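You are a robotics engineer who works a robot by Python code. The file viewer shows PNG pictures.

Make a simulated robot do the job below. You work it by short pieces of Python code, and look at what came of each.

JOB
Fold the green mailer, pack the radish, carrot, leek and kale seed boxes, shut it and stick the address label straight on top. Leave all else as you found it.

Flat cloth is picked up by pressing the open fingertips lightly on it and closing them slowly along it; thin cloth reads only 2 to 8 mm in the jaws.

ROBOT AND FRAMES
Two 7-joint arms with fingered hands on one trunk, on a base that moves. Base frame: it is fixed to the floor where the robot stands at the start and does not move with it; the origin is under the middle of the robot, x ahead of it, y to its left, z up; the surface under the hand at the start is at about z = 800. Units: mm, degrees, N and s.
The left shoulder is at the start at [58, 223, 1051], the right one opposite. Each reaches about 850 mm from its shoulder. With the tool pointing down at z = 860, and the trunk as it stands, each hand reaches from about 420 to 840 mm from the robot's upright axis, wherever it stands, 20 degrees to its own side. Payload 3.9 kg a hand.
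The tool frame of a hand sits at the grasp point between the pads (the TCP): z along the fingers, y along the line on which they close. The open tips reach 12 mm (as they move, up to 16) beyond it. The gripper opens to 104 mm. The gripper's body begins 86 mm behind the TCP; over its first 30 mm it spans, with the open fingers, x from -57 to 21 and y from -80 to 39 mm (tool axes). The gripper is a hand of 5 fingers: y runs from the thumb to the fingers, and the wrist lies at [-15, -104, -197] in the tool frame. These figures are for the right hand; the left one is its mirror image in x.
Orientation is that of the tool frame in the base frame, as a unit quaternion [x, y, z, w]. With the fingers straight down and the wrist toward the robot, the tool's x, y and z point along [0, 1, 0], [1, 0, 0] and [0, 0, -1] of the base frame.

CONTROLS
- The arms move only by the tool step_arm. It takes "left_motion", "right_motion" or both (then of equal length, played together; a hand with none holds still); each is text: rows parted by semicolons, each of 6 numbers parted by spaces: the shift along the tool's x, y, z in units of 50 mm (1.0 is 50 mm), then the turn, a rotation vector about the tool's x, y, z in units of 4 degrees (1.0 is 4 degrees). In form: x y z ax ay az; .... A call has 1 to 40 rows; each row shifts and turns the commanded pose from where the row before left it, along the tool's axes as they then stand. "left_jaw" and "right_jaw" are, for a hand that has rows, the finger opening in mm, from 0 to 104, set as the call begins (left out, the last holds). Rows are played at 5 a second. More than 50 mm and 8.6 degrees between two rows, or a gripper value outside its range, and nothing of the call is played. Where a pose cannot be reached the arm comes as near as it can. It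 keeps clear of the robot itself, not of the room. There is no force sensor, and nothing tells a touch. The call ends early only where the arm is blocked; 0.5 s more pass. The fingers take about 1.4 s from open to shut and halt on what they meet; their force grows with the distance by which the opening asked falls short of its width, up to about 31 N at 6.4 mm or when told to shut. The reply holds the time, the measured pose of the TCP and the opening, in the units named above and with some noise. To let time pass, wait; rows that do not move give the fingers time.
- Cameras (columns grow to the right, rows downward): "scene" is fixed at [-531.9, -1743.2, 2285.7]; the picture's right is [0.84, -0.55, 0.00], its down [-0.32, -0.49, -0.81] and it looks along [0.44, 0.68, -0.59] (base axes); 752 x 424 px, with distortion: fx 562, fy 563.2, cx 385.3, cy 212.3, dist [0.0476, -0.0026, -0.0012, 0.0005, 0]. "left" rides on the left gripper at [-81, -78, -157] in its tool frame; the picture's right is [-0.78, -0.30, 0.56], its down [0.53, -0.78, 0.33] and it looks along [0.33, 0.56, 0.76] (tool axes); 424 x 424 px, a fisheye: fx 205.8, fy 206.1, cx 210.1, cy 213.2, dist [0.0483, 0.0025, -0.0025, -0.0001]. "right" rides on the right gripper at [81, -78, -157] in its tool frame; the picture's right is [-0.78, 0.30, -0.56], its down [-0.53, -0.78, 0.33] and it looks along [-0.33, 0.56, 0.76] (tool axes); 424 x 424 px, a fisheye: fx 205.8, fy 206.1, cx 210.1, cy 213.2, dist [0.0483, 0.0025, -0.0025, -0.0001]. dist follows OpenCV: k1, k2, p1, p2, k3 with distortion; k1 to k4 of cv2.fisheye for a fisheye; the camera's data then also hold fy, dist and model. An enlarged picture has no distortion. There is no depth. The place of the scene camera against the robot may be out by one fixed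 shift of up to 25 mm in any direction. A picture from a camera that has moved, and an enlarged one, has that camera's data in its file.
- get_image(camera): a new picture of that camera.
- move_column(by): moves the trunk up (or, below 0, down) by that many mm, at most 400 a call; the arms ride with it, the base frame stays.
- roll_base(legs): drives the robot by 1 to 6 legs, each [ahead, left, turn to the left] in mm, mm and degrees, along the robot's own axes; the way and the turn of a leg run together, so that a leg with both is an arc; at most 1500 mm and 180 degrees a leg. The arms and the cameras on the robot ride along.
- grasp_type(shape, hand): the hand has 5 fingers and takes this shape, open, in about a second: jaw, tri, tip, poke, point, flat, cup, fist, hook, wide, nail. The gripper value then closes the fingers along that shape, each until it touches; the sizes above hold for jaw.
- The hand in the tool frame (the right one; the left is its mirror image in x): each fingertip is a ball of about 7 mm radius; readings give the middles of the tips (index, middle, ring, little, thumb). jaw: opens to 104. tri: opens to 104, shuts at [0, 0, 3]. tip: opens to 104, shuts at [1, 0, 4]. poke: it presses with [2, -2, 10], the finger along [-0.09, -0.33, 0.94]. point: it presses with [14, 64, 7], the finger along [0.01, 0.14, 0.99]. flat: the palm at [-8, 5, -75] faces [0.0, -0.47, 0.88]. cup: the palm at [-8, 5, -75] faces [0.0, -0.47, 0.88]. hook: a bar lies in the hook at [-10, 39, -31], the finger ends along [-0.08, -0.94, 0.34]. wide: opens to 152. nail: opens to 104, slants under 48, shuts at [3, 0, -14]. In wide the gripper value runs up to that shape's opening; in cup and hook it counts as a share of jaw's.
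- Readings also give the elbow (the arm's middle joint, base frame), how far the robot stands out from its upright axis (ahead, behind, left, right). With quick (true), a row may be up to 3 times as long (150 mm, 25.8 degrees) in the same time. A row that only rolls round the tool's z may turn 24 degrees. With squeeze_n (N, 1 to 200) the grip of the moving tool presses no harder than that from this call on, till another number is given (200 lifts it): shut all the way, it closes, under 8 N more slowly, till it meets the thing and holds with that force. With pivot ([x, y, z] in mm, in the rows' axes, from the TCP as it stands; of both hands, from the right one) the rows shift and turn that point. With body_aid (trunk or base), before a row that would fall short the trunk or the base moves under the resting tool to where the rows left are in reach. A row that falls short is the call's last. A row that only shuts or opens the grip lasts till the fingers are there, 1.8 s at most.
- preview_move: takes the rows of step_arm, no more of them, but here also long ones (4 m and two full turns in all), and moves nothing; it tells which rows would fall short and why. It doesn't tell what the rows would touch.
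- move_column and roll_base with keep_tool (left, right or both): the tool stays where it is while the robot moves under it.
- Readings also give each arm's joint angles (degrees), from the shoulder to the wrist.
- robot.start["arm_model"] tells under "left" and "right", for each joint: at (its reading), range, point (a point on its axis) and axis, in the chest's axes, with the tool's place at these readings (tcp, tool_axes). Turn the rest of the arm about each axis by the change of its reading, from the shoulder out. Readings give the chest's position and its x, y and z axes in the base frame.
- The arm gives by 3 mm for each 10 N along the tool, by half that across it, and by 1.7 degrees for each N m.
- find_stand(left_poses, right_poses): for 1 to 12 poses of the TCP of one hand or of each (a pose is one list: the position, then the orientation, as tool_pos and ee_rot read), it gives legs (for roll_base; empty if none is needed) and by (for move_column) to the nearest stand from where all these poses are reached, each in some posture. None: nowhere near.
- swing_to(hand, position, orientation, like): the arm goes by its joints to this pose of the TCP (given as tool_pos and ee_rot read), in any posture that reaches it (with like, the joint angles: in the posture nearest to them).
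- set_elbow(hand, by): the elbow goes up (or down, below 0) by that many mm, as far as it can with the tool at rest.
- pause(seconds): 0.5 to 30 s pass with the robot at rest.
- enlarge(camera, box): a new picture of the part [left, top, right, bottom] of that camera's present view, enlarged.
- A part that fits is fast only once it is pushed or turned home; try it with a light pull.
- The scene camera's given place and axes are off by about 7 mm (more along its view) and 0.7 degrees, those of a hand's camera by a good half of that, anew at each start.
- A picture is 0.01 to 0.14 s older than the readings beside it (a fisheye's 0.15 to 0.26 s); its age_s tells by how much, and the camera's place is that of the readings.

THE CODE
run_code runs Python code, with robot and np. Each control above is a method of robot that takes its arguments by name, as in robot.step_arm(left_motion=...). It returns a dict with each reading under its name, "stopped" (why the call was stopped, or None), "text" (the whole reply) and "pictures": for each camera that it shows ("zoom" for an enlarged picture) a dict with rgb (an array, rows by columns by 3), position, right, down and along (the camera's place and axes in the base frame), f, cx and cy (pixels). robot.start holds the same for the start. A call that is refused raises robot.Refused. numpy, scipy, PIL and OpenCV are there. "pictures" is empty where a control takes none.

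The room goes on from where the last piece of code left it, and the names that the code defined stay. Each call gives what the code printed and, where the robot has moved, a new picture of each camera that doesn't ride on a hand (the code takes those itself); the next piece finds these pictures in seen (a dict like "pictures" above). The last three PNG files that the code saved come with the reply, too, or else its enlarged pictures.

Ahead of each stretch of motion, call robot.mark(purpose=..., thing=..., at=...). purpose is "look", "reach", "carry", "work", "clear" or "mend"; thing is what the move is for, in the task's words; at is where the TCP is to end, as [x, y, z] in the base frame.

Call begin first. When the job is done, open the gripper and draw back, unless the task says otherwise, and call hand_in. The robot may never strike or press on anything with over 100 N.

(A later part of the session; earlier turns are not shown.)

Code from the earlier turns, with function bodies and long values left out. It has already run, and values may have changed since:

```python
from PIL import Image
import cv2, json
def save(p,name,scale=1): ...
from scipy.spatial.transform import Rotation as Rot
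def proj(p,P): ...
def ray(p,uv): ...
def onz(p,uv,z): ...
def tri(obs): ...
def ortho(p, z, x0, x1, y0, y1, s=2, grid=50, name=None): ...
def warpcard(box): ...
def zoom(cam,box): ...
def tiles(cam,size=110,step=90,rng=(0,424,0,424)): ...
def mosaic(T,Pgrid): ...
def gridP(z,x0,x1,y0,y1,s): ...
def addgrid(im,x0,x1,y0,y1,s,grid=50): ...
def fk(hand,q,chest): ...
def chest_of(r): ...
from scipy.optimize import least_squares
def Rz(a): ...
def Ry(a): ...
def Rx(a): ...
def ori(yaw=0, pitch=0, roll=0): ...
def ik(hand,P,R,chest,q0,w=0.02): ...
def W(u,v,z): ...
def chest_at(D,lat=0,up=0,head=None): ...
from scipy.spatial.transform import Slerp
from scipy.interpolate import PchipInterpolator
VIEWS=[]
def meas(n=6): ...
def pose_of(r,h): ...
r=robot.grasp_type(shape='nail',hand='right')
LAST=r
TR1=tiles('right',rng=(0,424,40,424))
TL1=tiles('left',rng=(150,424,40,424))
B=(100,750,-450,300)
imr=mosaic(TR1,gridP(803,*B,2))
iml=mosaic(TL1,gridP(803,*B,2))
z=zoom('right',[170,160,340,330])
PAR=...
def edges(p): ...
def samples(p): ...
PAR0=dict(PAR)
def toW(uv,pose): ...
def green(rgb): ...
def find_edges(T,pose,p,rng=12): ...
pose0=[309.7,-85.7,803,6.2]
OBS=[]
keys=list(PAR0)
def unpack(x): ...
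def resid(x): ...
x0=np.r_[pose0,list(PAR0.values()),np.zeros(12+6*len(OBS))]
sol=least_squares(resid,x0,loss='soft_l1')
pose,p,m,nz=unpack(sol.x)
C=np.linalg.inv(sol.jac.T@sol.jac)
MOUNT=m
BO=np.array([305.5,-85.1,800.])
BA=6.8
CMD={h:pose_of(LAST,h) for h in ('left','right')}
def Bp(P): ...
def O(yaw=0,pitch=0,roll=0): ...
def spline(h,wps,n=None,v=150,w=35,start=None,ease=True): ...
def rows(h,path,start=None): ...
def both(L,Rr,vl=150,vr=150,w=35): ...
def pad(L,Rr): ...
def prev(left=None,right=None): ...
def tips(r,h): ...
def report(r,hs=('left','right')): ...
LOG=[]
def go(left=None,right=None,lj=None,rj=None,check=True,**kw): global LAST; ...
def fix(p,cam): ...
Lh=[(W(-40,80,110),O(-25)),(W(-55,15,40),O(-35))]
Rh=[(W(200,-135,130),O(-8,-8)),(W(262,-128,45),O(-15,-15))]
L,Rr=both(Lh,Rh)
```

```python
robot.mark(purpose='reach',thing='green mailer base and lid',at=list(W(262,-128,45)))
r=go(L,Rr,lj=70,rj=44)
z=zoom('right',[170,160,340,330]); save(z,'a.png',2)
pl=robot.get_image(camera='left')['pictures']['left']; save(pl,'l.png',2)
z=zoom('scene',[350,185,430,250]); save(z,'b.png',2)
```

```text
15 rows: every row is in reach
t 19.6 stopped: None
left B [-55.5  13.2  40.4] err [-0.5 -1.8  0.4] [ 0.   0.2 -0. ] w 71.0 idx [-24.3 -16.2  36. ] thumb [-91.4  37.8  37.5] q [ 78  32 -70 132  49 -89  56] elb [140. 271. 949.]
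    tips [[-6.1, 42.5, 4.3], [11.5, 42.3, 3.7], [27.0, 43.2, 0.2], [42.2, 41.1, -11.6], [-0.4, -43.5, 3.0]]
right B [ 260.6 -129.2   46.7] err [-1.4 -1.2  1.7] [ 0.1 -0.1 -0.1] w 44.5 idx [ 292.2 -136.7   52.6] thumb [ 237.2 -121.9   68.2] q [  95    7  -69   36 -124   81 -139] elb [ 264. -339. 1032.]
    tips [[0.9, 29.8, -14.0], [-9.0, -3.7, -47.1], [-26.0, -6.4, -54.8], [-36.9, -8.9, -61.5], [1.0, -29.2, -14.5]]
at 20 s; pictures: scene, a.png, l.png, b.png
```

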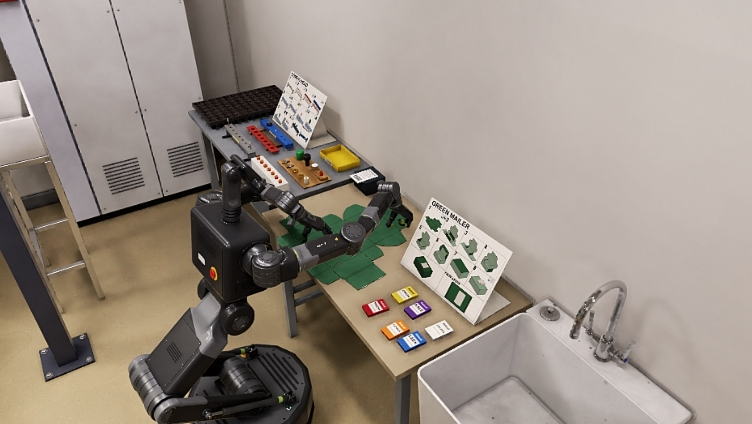

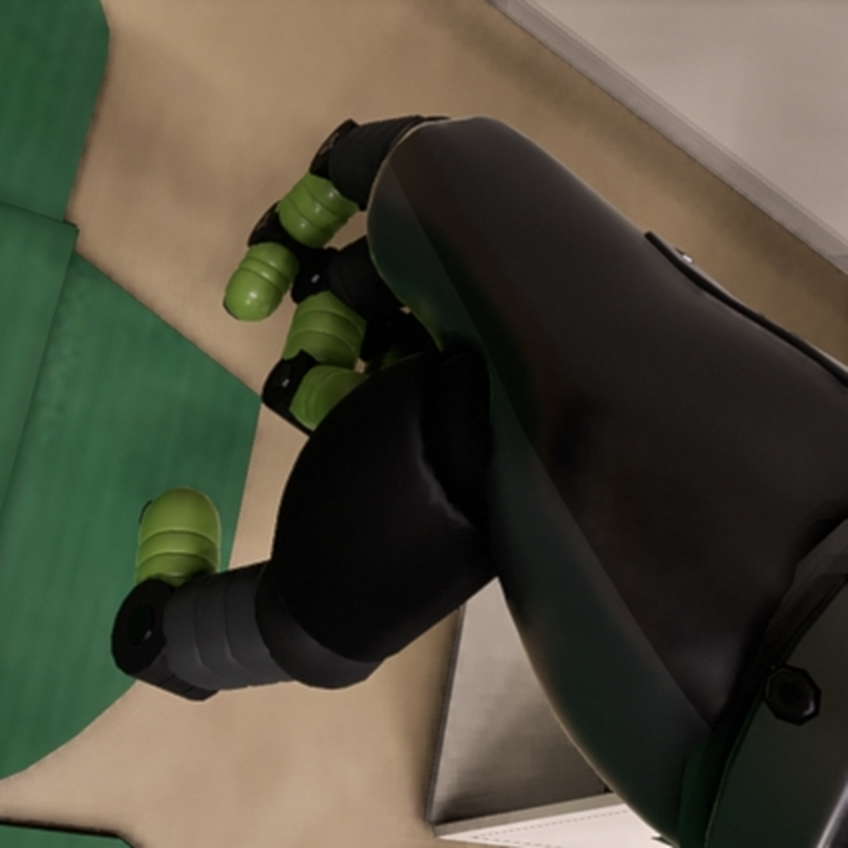

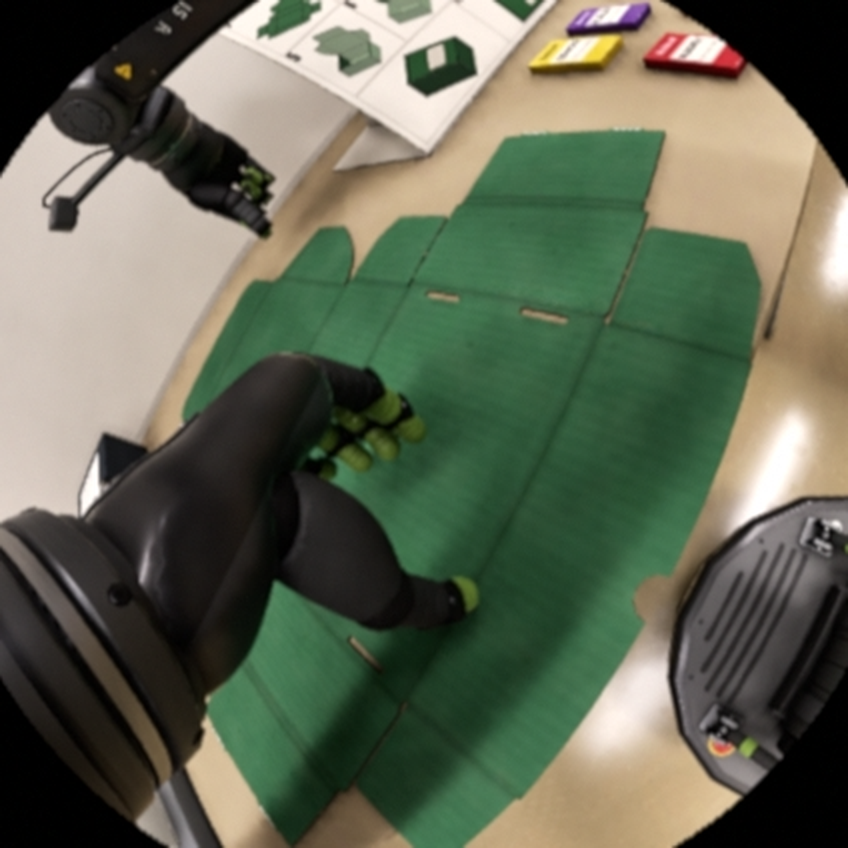

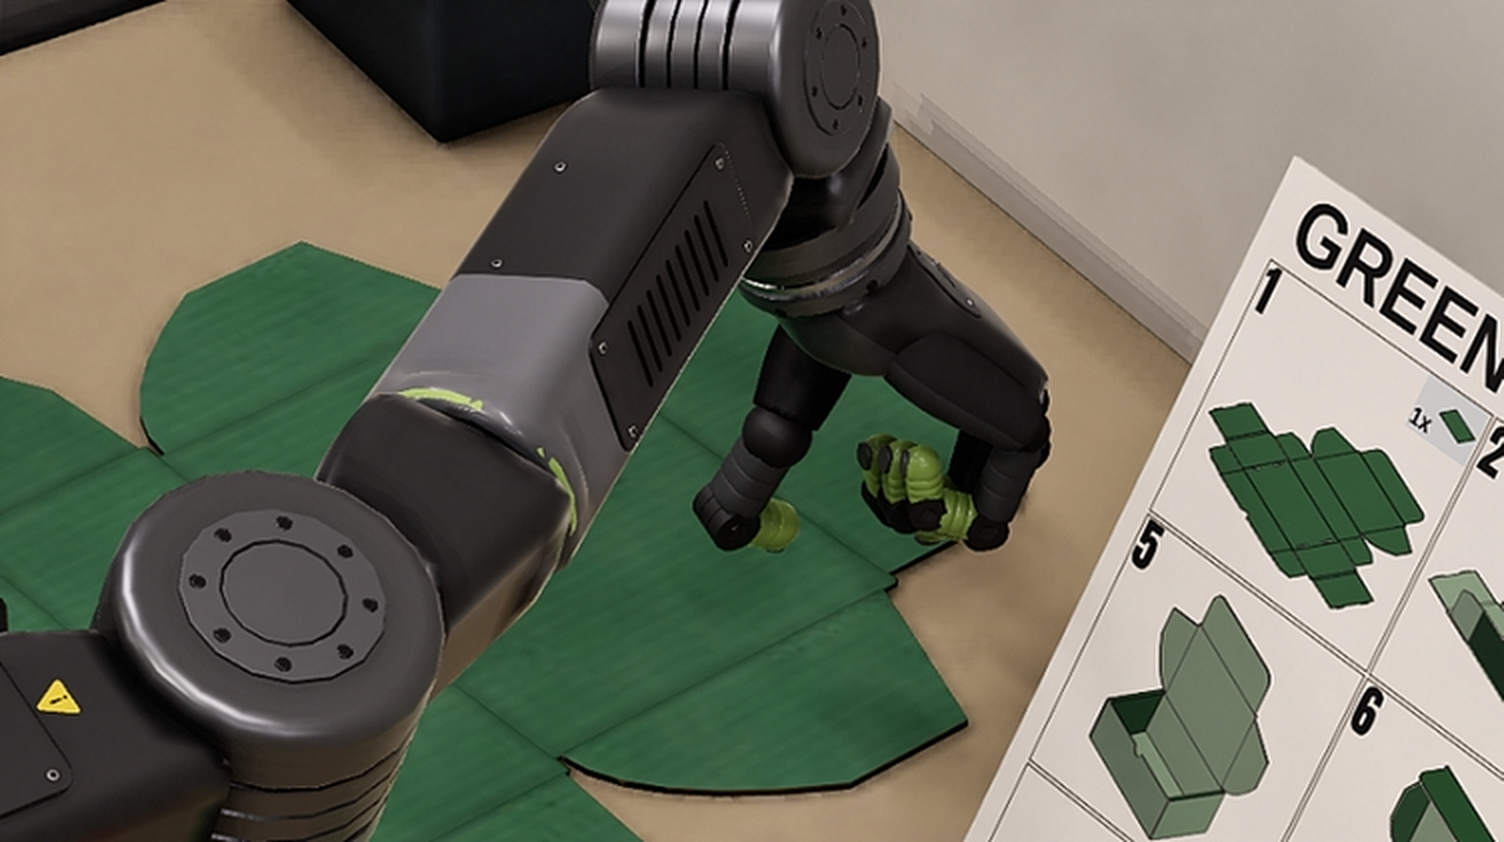

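```python
z=zoom('right',[200,175,265,240]); save(z,'a.png',2); zi=z
z=zoom('left',[95,70,160,135]); save(z,'l.png',2); zl=z
z=zoom('scene',[385,205,417,227]); save(z,'b.png',2); zs=z
TR2=tiles('right',rng=(0,424,40,424)); TL2=tiles('left',rng=(70,424,0,424))
VIEWS.append(dict(cam='right',T=TR2,pose=pose_of(r,'right'))); VIEWS.append(dict(cam='left',T=TL2,pose=pose_of(r,'left')))
def mkobs(vw,pose,p,rng=9):
    o=find_edges([fix(t,vw['cam']) for t in vw['T']],pose,p,rng); c=vw['T'][0]; cf=fix(c,vw['cam'])
    Rc=np.array([c['right'],c['down'],c['along']]).T; Rf=np.array([cf['right'],cf['down'],cf['along']]).T
    d=np.array([(X-cf['position']) for i,X in o]); d=d/np.linalg.norm(d,axis=1)[:,None]
    print(vw['cam'],len(o))
    return dict(cam=vw['cam'],idx=np.array([i for i,X in o]),d=d@Rf,pos=c['position'],Rc=Rc)
OBS=[mkobs(vw,pose,p) for vw in VIEWS]
x0=np.r_[sol.x,np.zeros(12)]
sol=least_squares(resid,x0,loss='cauchy'); pose,p,m,nz=unpack(sol.x)
print(pose,{k:round(float(v),1) for k,v in p.items()},m,nz.round(2),sep='\n'); print(np.std(sol.fun),np.median(abs(sol.fun)))
C=np.linalg.inv(sol.jac.T@sol.jac); print(np.sqrt(np.diag(C))[:4])
```

```text
right 104
left 90
right 116
left 112
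right 68
left 122
[300.2260063  -82.80015542 805.379308     6.48901807]
{'uf': 157.3, 've': 187.3, 'us0': 73.4, 'us1': 70.8, 'vs': 284.6, 'vd': 179.0, 'ud2': 276.2, 'ud3': 299.2, 'vt': 102.5, 'ut': 381.5, 'sa': 24.5, 'sb': 55.5, 'sv0': 107.0, 'sv1': 111.5}
{'right': array([ -0.64340067,   0.645539  , -12.10391657,   0.15877726,
        -0.13910687,   0.03661334]), 'left': array([-1.12210787, -1.44338416,  0.91899142,  0.03472437,  0.24824274,
        0.22216857])}
[[-0.86 -2.83  0.05 -0.03  0.   -0.  ]
 [ 0.07 -0.02 -0.29 -0.02 -0.17  0.02]
 [ 0.21  0.08 -2.16  0.05 -0.01 -0.04]
 [-0.12  2.51 -0.12 -0.02  0.01 -0.01]
 [ 0.18  0.17  0.17  0.01  0.    0.05]
 [ 0.07 -0.26  0.88  0.08  0.01 -0.02]]
1.0036010049640318 0.1893053134443949
[1.74191526 1.66265267 2.46458421 0.14062123]
at 20 s; pictures: a.png, l.png, b.png
```

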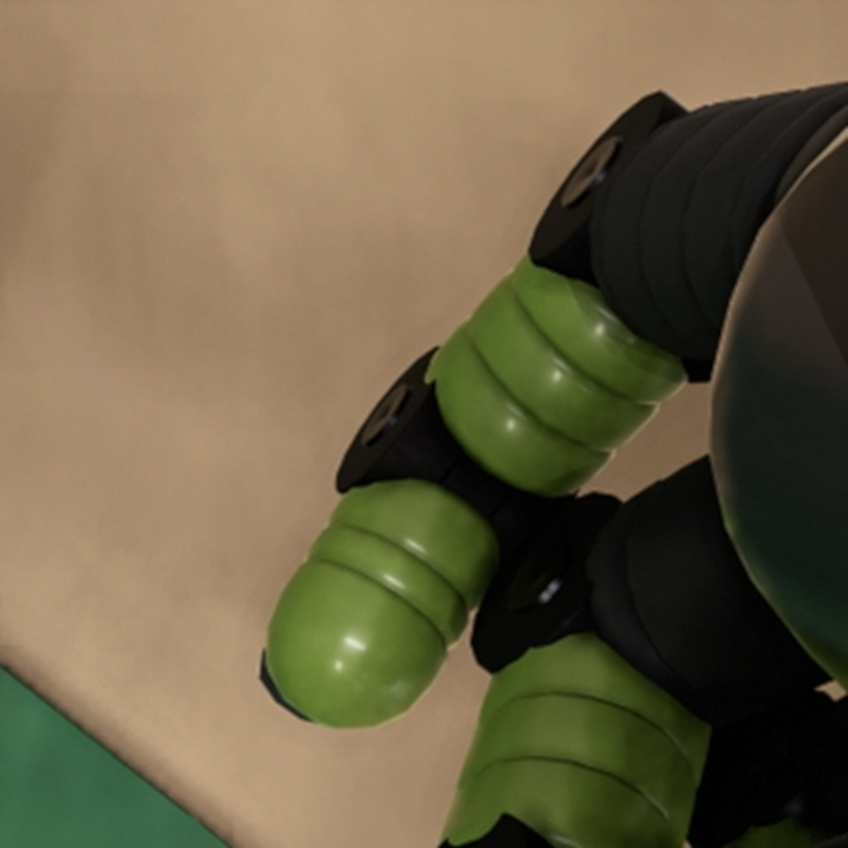

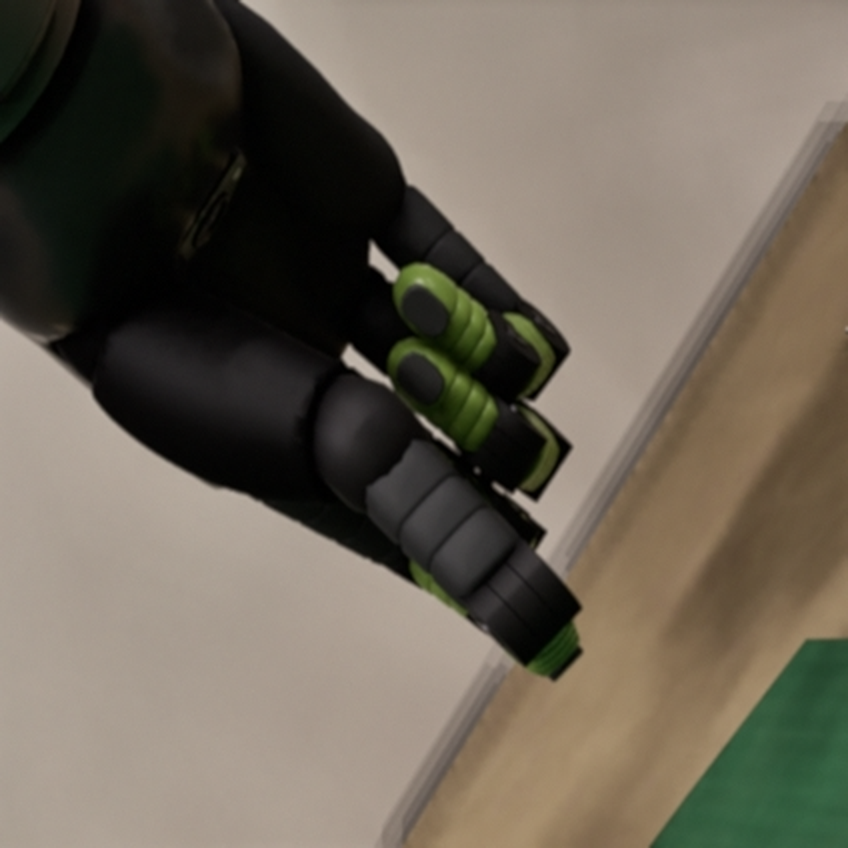

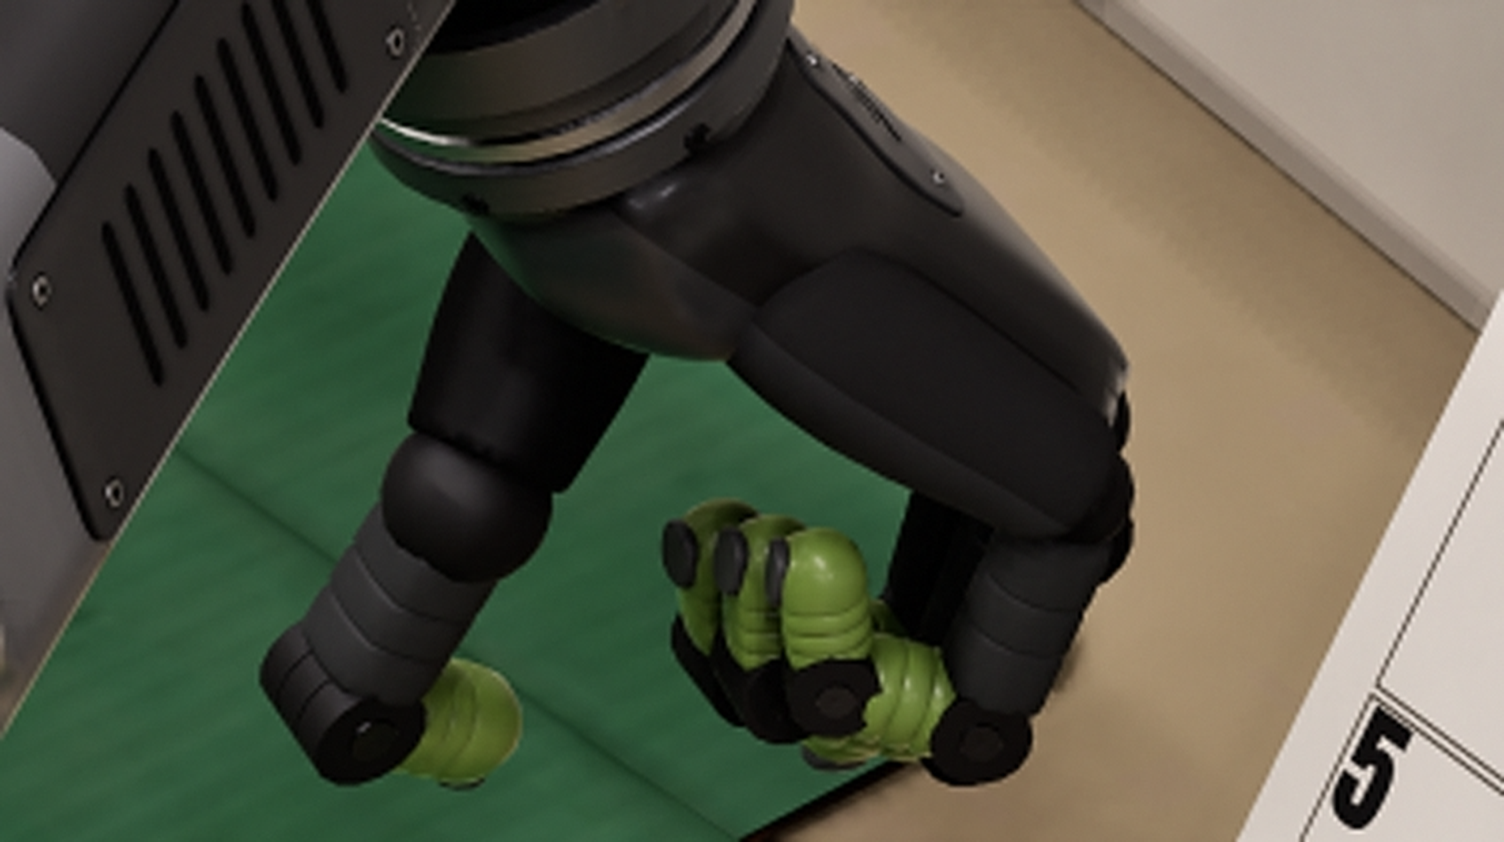

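```python
def toolcam(z,h):
    # nominal camera -> tool frame transform from spec
    sg=1 if h=='right' else -1
    return np.array([81*sg,-78,-157.])
zt=zoom('right',[180,235,245,300]); save(zt,'a.png',2)
# nominal mount from start data
def nominal(cam,pic,pose):
    P,R=pose; Rc=np.array([pic['right'],pic['down'],pic['along']]).T
    return R.T@(pic['position']-P),R.T@Rc
NOM={}
for cam in ('left','right'):
    a=[nominal(cam,vw['T'][0],vw['pose']) for vw in VIEWS if vw['cam']==cam]
    NOM[cam]=(np.mean([x[0] for x in a],0),Rot.from_matrix(np.array([x[1] for x in a])).mean().as_matrix()); print(cam,[x[0].round(1) for x in a],NOM[cam][1].round(4))
def intool(z,cam,mm=None):
    q=dict(z); t,Rc=NOM[cam]
    if mm is not None: t=t+Rc@mm[:3]; Rc=Rc@Rot.from_rotvec(np.radians(mm[3:])).as_matrix()
    q['position']=t; q['right'],q['down'],q['along']=Rc.T; return q
ft=np.array(r['right_fingertips'])
for mm in (None,MOUNT['right'],m['right']):
    q=intool(zi,'right',mm); d=np.linalg.norm(ft[0]-q['position']); print(proj(q,ft[:1])*2, 2*q['f']*7/d,d, proj(intool(zt,'right',mm),ft[4:])*2)
q=intool(zi,'right')
for n,uv in dict(dip=(385,415),pip=(590,170),nail1=(262,678),nail2=(305,720),nail0=(264,650)).items():
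    w=ray(q,np.array(uv)/2-0.25)
    print(n,[(q['position']+w*(x-q['position'][0])/w[0]).round(1) for x in (10,8,5,2)])
```

```text
left [array([ -82.1,  -80.4, -157.2]), array([ -82.4,  -78.3, -155.8]), array([ -80.4,  -79.2, -156.1])] [[-0.7763  0.5343  0.3344]
 [-0.2949 -0.7768  0.5565]
 [ 0.5571  0.3334  0.7606]]
right [array([  82.6,  -76.9, -156.9]), array([  79.6,  -77.6, -157.7]), array([  80.6,  -78.9, -155.5])] [[-0.776  -0.5361 -0.3324]
 [ 0.2975 -0.7758  0.5565]
 [-0.5562  0.3329  0.7615]]
[[326.09540828 591.98281344]] 93.35297528404892 195.84378477890806 [[352.40848343 541.16506176]]
[[327.22278248 596.57363807]] 91.52117514490156 199.76360630262826 [[354.03338269 526.60929163]]
[[329.11727418 585.56421097]] 87.92490453048461 207.93426046497677 [[370.83880064 483.47507921]]
dip [array([ 10. ,  33. , -30.4]), array([  8. ,  36.1, -26.9]), array([  5. ,  40.8, -21.5]), array([  2. ,  45.5, -16.2])]
pip [array([ 10.,  47., -47.]), array([  8. ,  50.6, -43.9]), array([  5. ,  55.8, -39.2]), array([  2. ,  61.1, -34.6])]
nail1 [array([ 10. ,  12.3, -25.4]), array([  8. ,  14.8, -21.7]), array([  5. ,  18.6, -16.2]), array([  2. ,  22.4, -10.6])]
nail2 [array([ 10. ,   6.5, -32.6]), array([  8. ,   8.9, -29.1]), array([  5. ,  12.5, -23.8]), array([  2. ,  16. , -18.6])]
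nail0 [array([ 10. ,  14.9, -24.5]), array([  8. ,  17.5, -20.7]), array([  5. ,  21.4, -15.1]), array([ 2. , 25.4, -9.5])]
at 20 s; pictures: a.png
```

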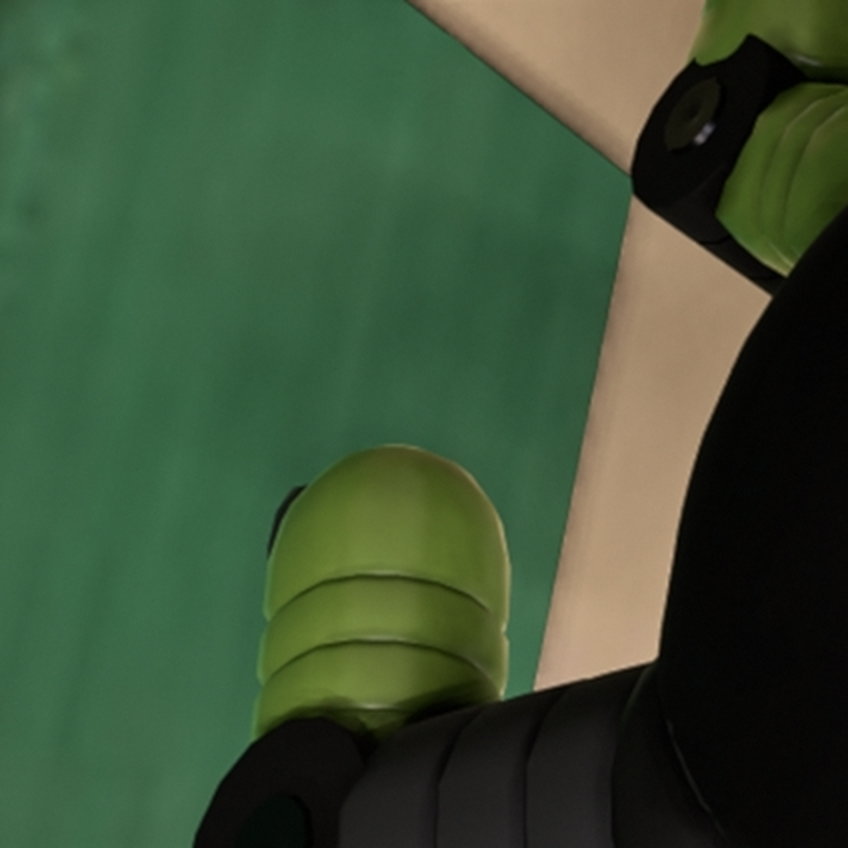

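```python
zl1=zoom('left',[165,185,230,250]); zl2=zoom('left',[195,265,260,330])
ftl=np.array(r['left_fingertips'])
out=[]
for z in (zl1,zl2):
    im=cv2.resize(z['rgb'],None,fx=2,fy=2,interpolation=cv2.INTER_CUBIC); q=intool(z,'left')
    for t in ftl:
        u=proj(q,t[None])[0]*2+0.5; d=np.linalg.norm(t-q['position']); cv2.circle(im,(int(u[0]),int(u[1])),int(2*q['f']*7/d),(255,0,0),1); print(u.round())
    out.append(im)
Image.fromarray(np.hstack(out)).save('a.png')
```

```text
[529. 359.]
[364. 471.]
[200. 545.]
[-23. 619.]
[ 828. 1442.]
[ 158. -580.]
[  19. -485.]
[-121. -422.]
[-310. -359.]
[412. 338.]
at 20 s; pictures: a.png
```

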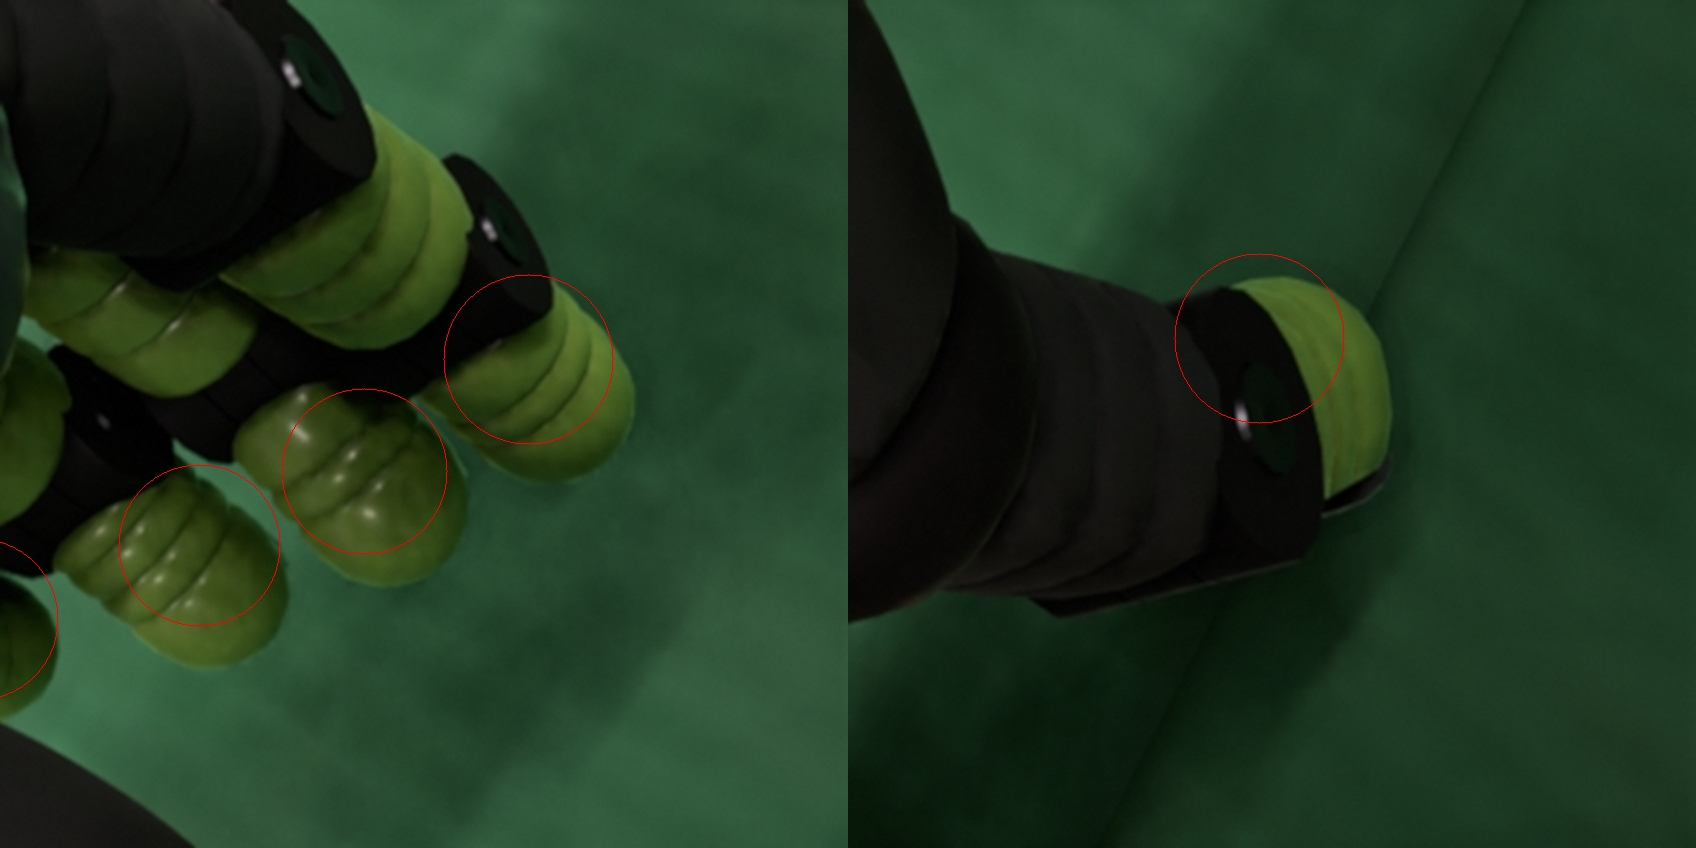

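```python
NOM['right']=(np.array([81,-78,-157.]),NOM['right'][1]); NOM['left']=(np.array([-81,-78,-157.]),NOM['left'][1])
TIPOBS=[('right',zi,(356,637),ft[0]),('right',zt,(388,560),ft[4]),('left',zl1,(549,397),ftl[0]),('left',zl1,(385,503),ftl[1]),('left',zl1,(209,587),ftl[2]),('left',zl2,(442,378),ftl[4])]
# average the two noisy poses of each view
for o,vw in zip(OBS,VIEWS):
    P,R=vw['pose']; o['pos']=(o['pos']+P+R@NOM[vw['cam']][0])/2
def resid2(x):
    pose,p,m,nz=unpack(x); P,N=samples(p); PW=toW(P,pose); NW=np.c_[N,np.zeros(len(N))]@Rz(pose[3]).T
    R=[]
    for o,n in zip(OBS,nz):
        mm=m[o['cam']]; pos=o['pos']+o['Rc']@mm[:3]+n[:3]
        Rc=Rot.from_rotvec(np.radians(n[3:])).as_matrix()@o['Rc']@Rot.from_rotvec(np.radians(mm[3:])).as_matrix()
        d=o['d']@Rc.T; X=pos+d*((pose[2]-pos[2])/d[:,2])[:,None]
        e=((X-PW[o['idx']])*NW[o['idx']]).sum(1)/0.5
        R.append(np.sign(e)*np.sqrt(np.log1p(e*e)))
    R+=[(x[4:4+len(keys)]-np.array(list(PAR0.values())))/10,[(pose[2]-803)/8]]
    for h in m: R+=[m[h][:3]/np.array([2,2,4.]),m[h][3:]/0.3]
    R+=[(nz[:,:3]/0.8).ravel(),(nz[:,3:]/0.08).ravel()]
    for cam,z,uv,t in TIPOBS:
        q=intool(z,cam,m[cam]); R.append((proj(q,t[None])[0]-(np.array(uv)/2-0.25))/q['f']*np.linalg.norm(t-q['position'])/0.5)
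    return np.concatenate(R)
sol=least_squares(resid2,sol.x); pose,p,m,nz=unpack(sol.x)
print(pose,{k:round(float(v),1) for k,v in p.items()},m,nz.round(2),sep='\n'); print(sol.fun[-12:].round(1),np.median(abs(sol.fun)))
C=np.linalg.inv(sol.jac.T@sol.jac); print(np.sqrt(np.diag(C))[:4])
MOUNT=m
q=intool(zi,'right',m['right'])
for n,uv in dict(dip=(385,415),pip=(590,170),nail1=(262,678),nail2=(305,720),nail0=(264,650)).items():
    w=ray(q,np.array(uv)/2-0.25)
    print(n,[(q['position']+w*(x-q['position'][0])/w[0]).round(1) for x in (10,8,5,2)])
BO=np.array([pose[0],pose[1],pose[2]-3]); BA=pose[3]
def gridB(z,u0,u1,v0,v1,s):
    G=gridP(z,u0,u1,v0,v1,s); return G@Rz(BA).T+BO
B=(-170,400,-300,300)
im=mosaic([fix(t,'right') for t in TR1],gridB(3,*B,2.5)); Image.fromarray(addgrid(im,*B,2.5)).save('or.png')
im=mosaic([fix(t,'left') for t in TL2],gridB(3,*B,2.5)); Image.fromarray(addgrid(im,*B,2.5)).save('ol.png')
```

```text
[303.52199601 -82.27498179 802.35757093   6.74283166]
{'uf': 157.7, 've': 187.5, 'us0': 73.6, 'us1': 71.1, 'vs': 285.1, 'vd': 179.2, 'ud2': 276.9, 'ud3': 299.9, 'vt': 102.6, 'ut': 382.1, 'sa': 24.5, 'sb': 55.5, 'sv0': 107.0, 'sv1': 111.5}
{'right': array([-1.87864745, -2.59697944, -7.57421135,  0.23848559, -0.19877907,
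       -0.20352921]), 'left': array([-1.14610995, -1.74147158,  3.97640529, -0.08857465,  0.15173614,
        0.04967076])}
[[-0.76 -1.23  0.58 -0.06  0.01 -0.02]
 [ 0.01  0.07 -0.11 -0.04 -0.05  0.03]
 [ 0.01 -0.96 -0.76  0.01 -0.01 -0.06]
 [ 0.31  0.84 -0.59  0.02  0.03  0.01]
 [-0.16  0.96  0.94  0.03  0.03  0.05]
 [ 0.6   0.32 -0.04  0.05  0.03  0.01]]
[-0.8 -0.5 -0.1 -1.   0.2 -1.4 -0.6 -0.2  0.7 -1.7  0.3  2.6] 0.22139315575718987
[0.50633946 0.50187409 1.00241233 0.08527504]
dip [array([ 10. ,  40.6, -24.7]), array([  8. ,  43.8, -21.1]), array([  5. ,  48.5, -15.7]), array([  2. ,  53.3, -10.3])]
pip [array([ 10. ,  56. , -42.7]), array([  8. ,  59.6, -39.5]), array([  5. ,  65. , -34.8]), array([  2. ,  70.4, -30.1])]
nail1 [array([ 10. ,  17.8, -19.5]), array([  8. ,  20.4, -15.8]), array([  5. ,  24.3, -10.1]), array([ 2. , 28.2, -4.5])]
nail2 [array([ 10. ,  11.5, -27.4]), array([  8. ,  13.9, -23.9]), array([  5. ,  17.6, -18.6]), array([  2. ,  21.2, -13.2])]
nail0 [array([ 10. ,  20.7, -18.4]), array([  8. ,  23.4, -14.6]), array([ 5. , 27.4, -9. ]), array([ 2. , 31.4, -3.3])]
at 20 s; pictures: or.png, ol.png
```

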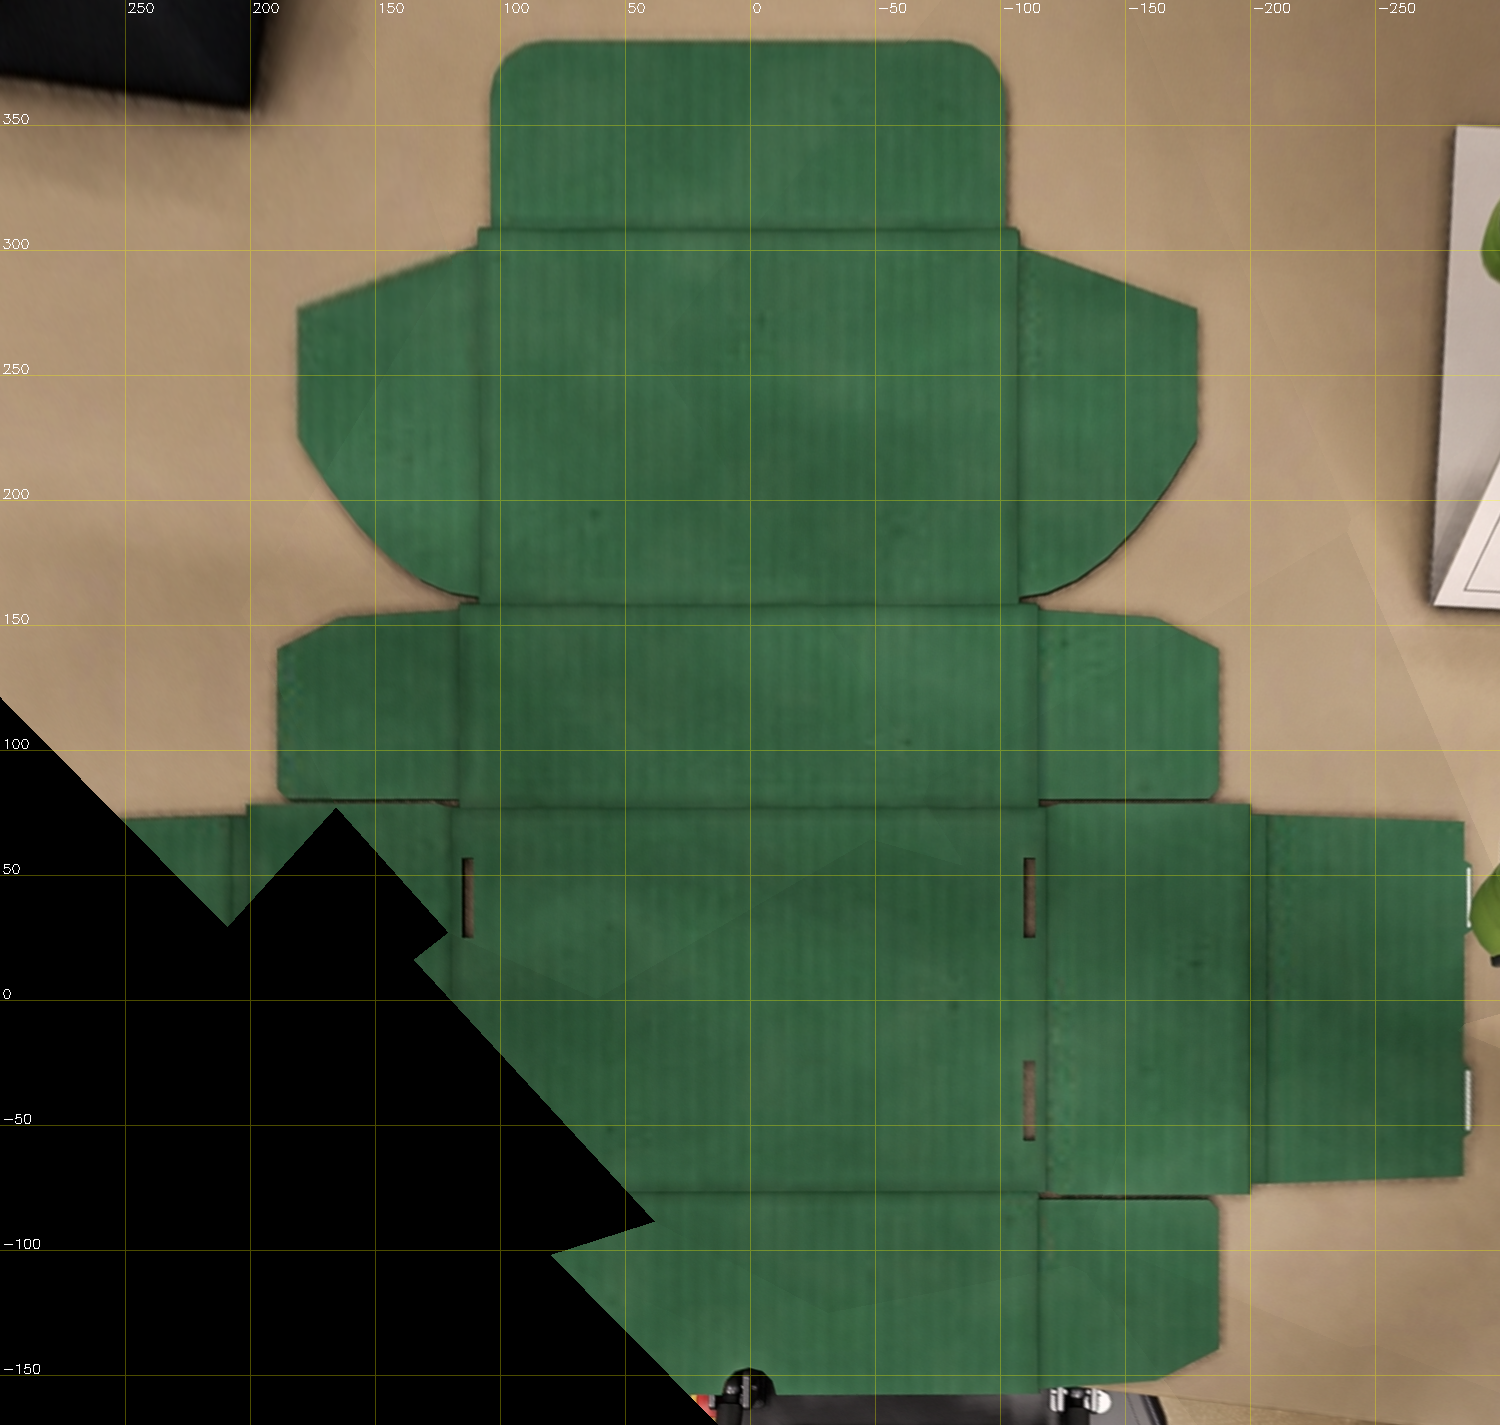

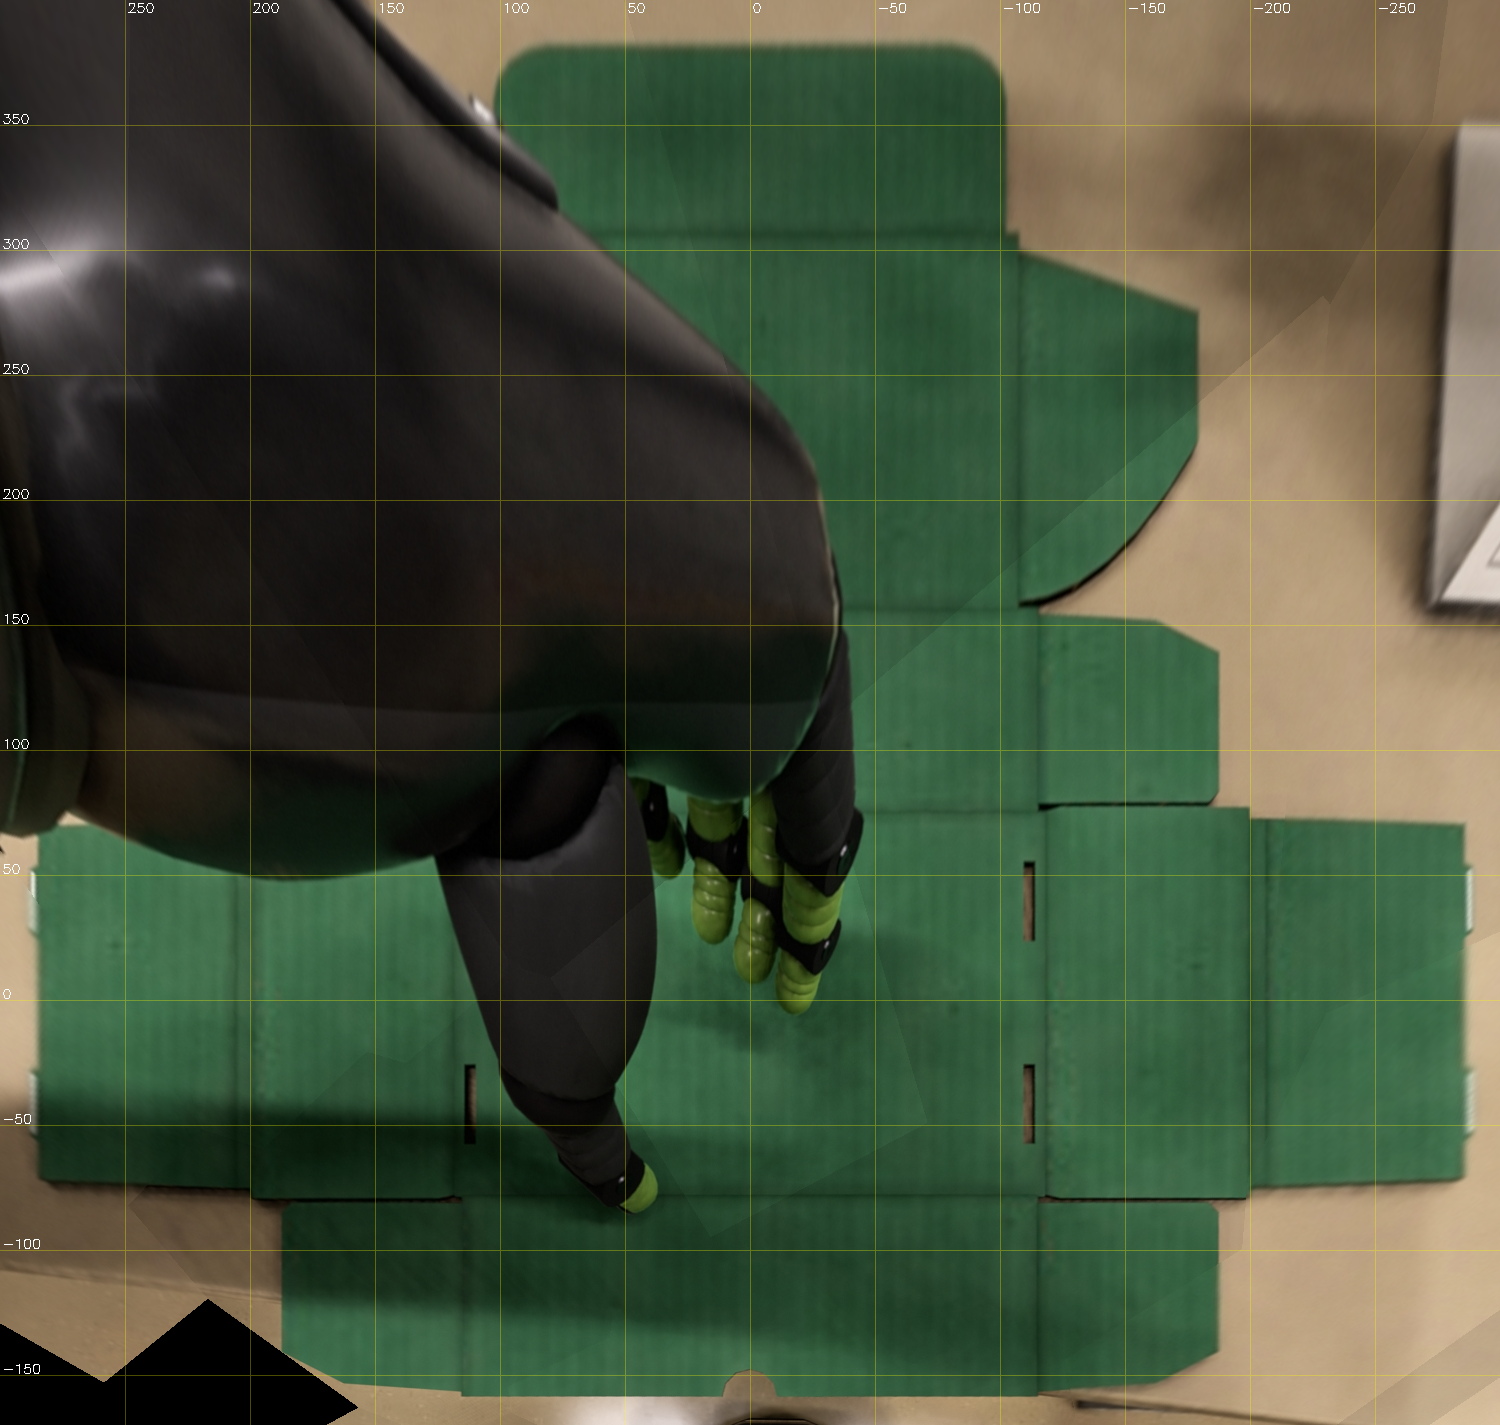

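```python
def at(off,P,R): return (np.asarray(P,float)-R@np.asarray(off,float),R)
IDX=np.array([0.9,29.8,-14.0])
nrm=np.array([np.cos(np.radians(19)),-np.sin(np.radians(19))]); E0=np.array([293,-131.])
def eP(d,z): q=E0+nrm*d; return W(q[0],q[1],z)
Rn=O(-19,-15)
L,Rr=both([(W(-53,12,10.5),O(-35))],[at(IDX,eP(14,22),Rn),at(IDX,eP(12,6.5),Rn)],vl=40,vr=50)
robot.mark(purpose='reach',thing='green mailer lid edge',at=list(Rr[-1][0]))
r=go(L,Rr)
def cams(): 
    return {c:fix(robot.get_image(camera=c)['pictures'][c],c) for c in ('left','right')}
zi=zoom('right',[195,175,275,255]); save(zi,'a.png',2)
z=zoom('scene',[385,212,417,234]); save(z,'b.png',2)
```

```text
6 rows: every row is in reach
t 21.3 stopped: None
left B [-52.3  12.   15.2] err [ 0.7 -0.   4.7] [ 0.  -0.3  0.1] w 70.5 idx [-21.8 -16.7  11.9] thumb [-88.2  36.6  12.1] q [ 74  32 -72 132  44 -86  56] elb [131. 275. 935.]
    tips [[-6.1, 41.4, 3.5], [11.5, 42.4, 3.0], [27.0, 43.2, 0.2], [42.2, 41.1, -11.6], [-0.4, -43.5, 3.0]]
right B [ 271.9 -126.5    1.9] err [-1.5 -1.3  1.3] [-0.1  0.   0.2] w 44.5 idx [ 302.9 -136.1    7.7] thumb [ 249.1 -117.7   23.5] q [  93    0  -70   23 -125   75 -139] elb [ 260. -301. 1019.]
    tips [[0.9, 29.8, -14.0], [-9.0, -3.7, -47.1], [-26.0, -6.4, -54.8], [-36.9, -8.9, -61.5], [1.0, -29.2, -14.5]]
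at 21 s; pictures: scene, a.png, b.png
```

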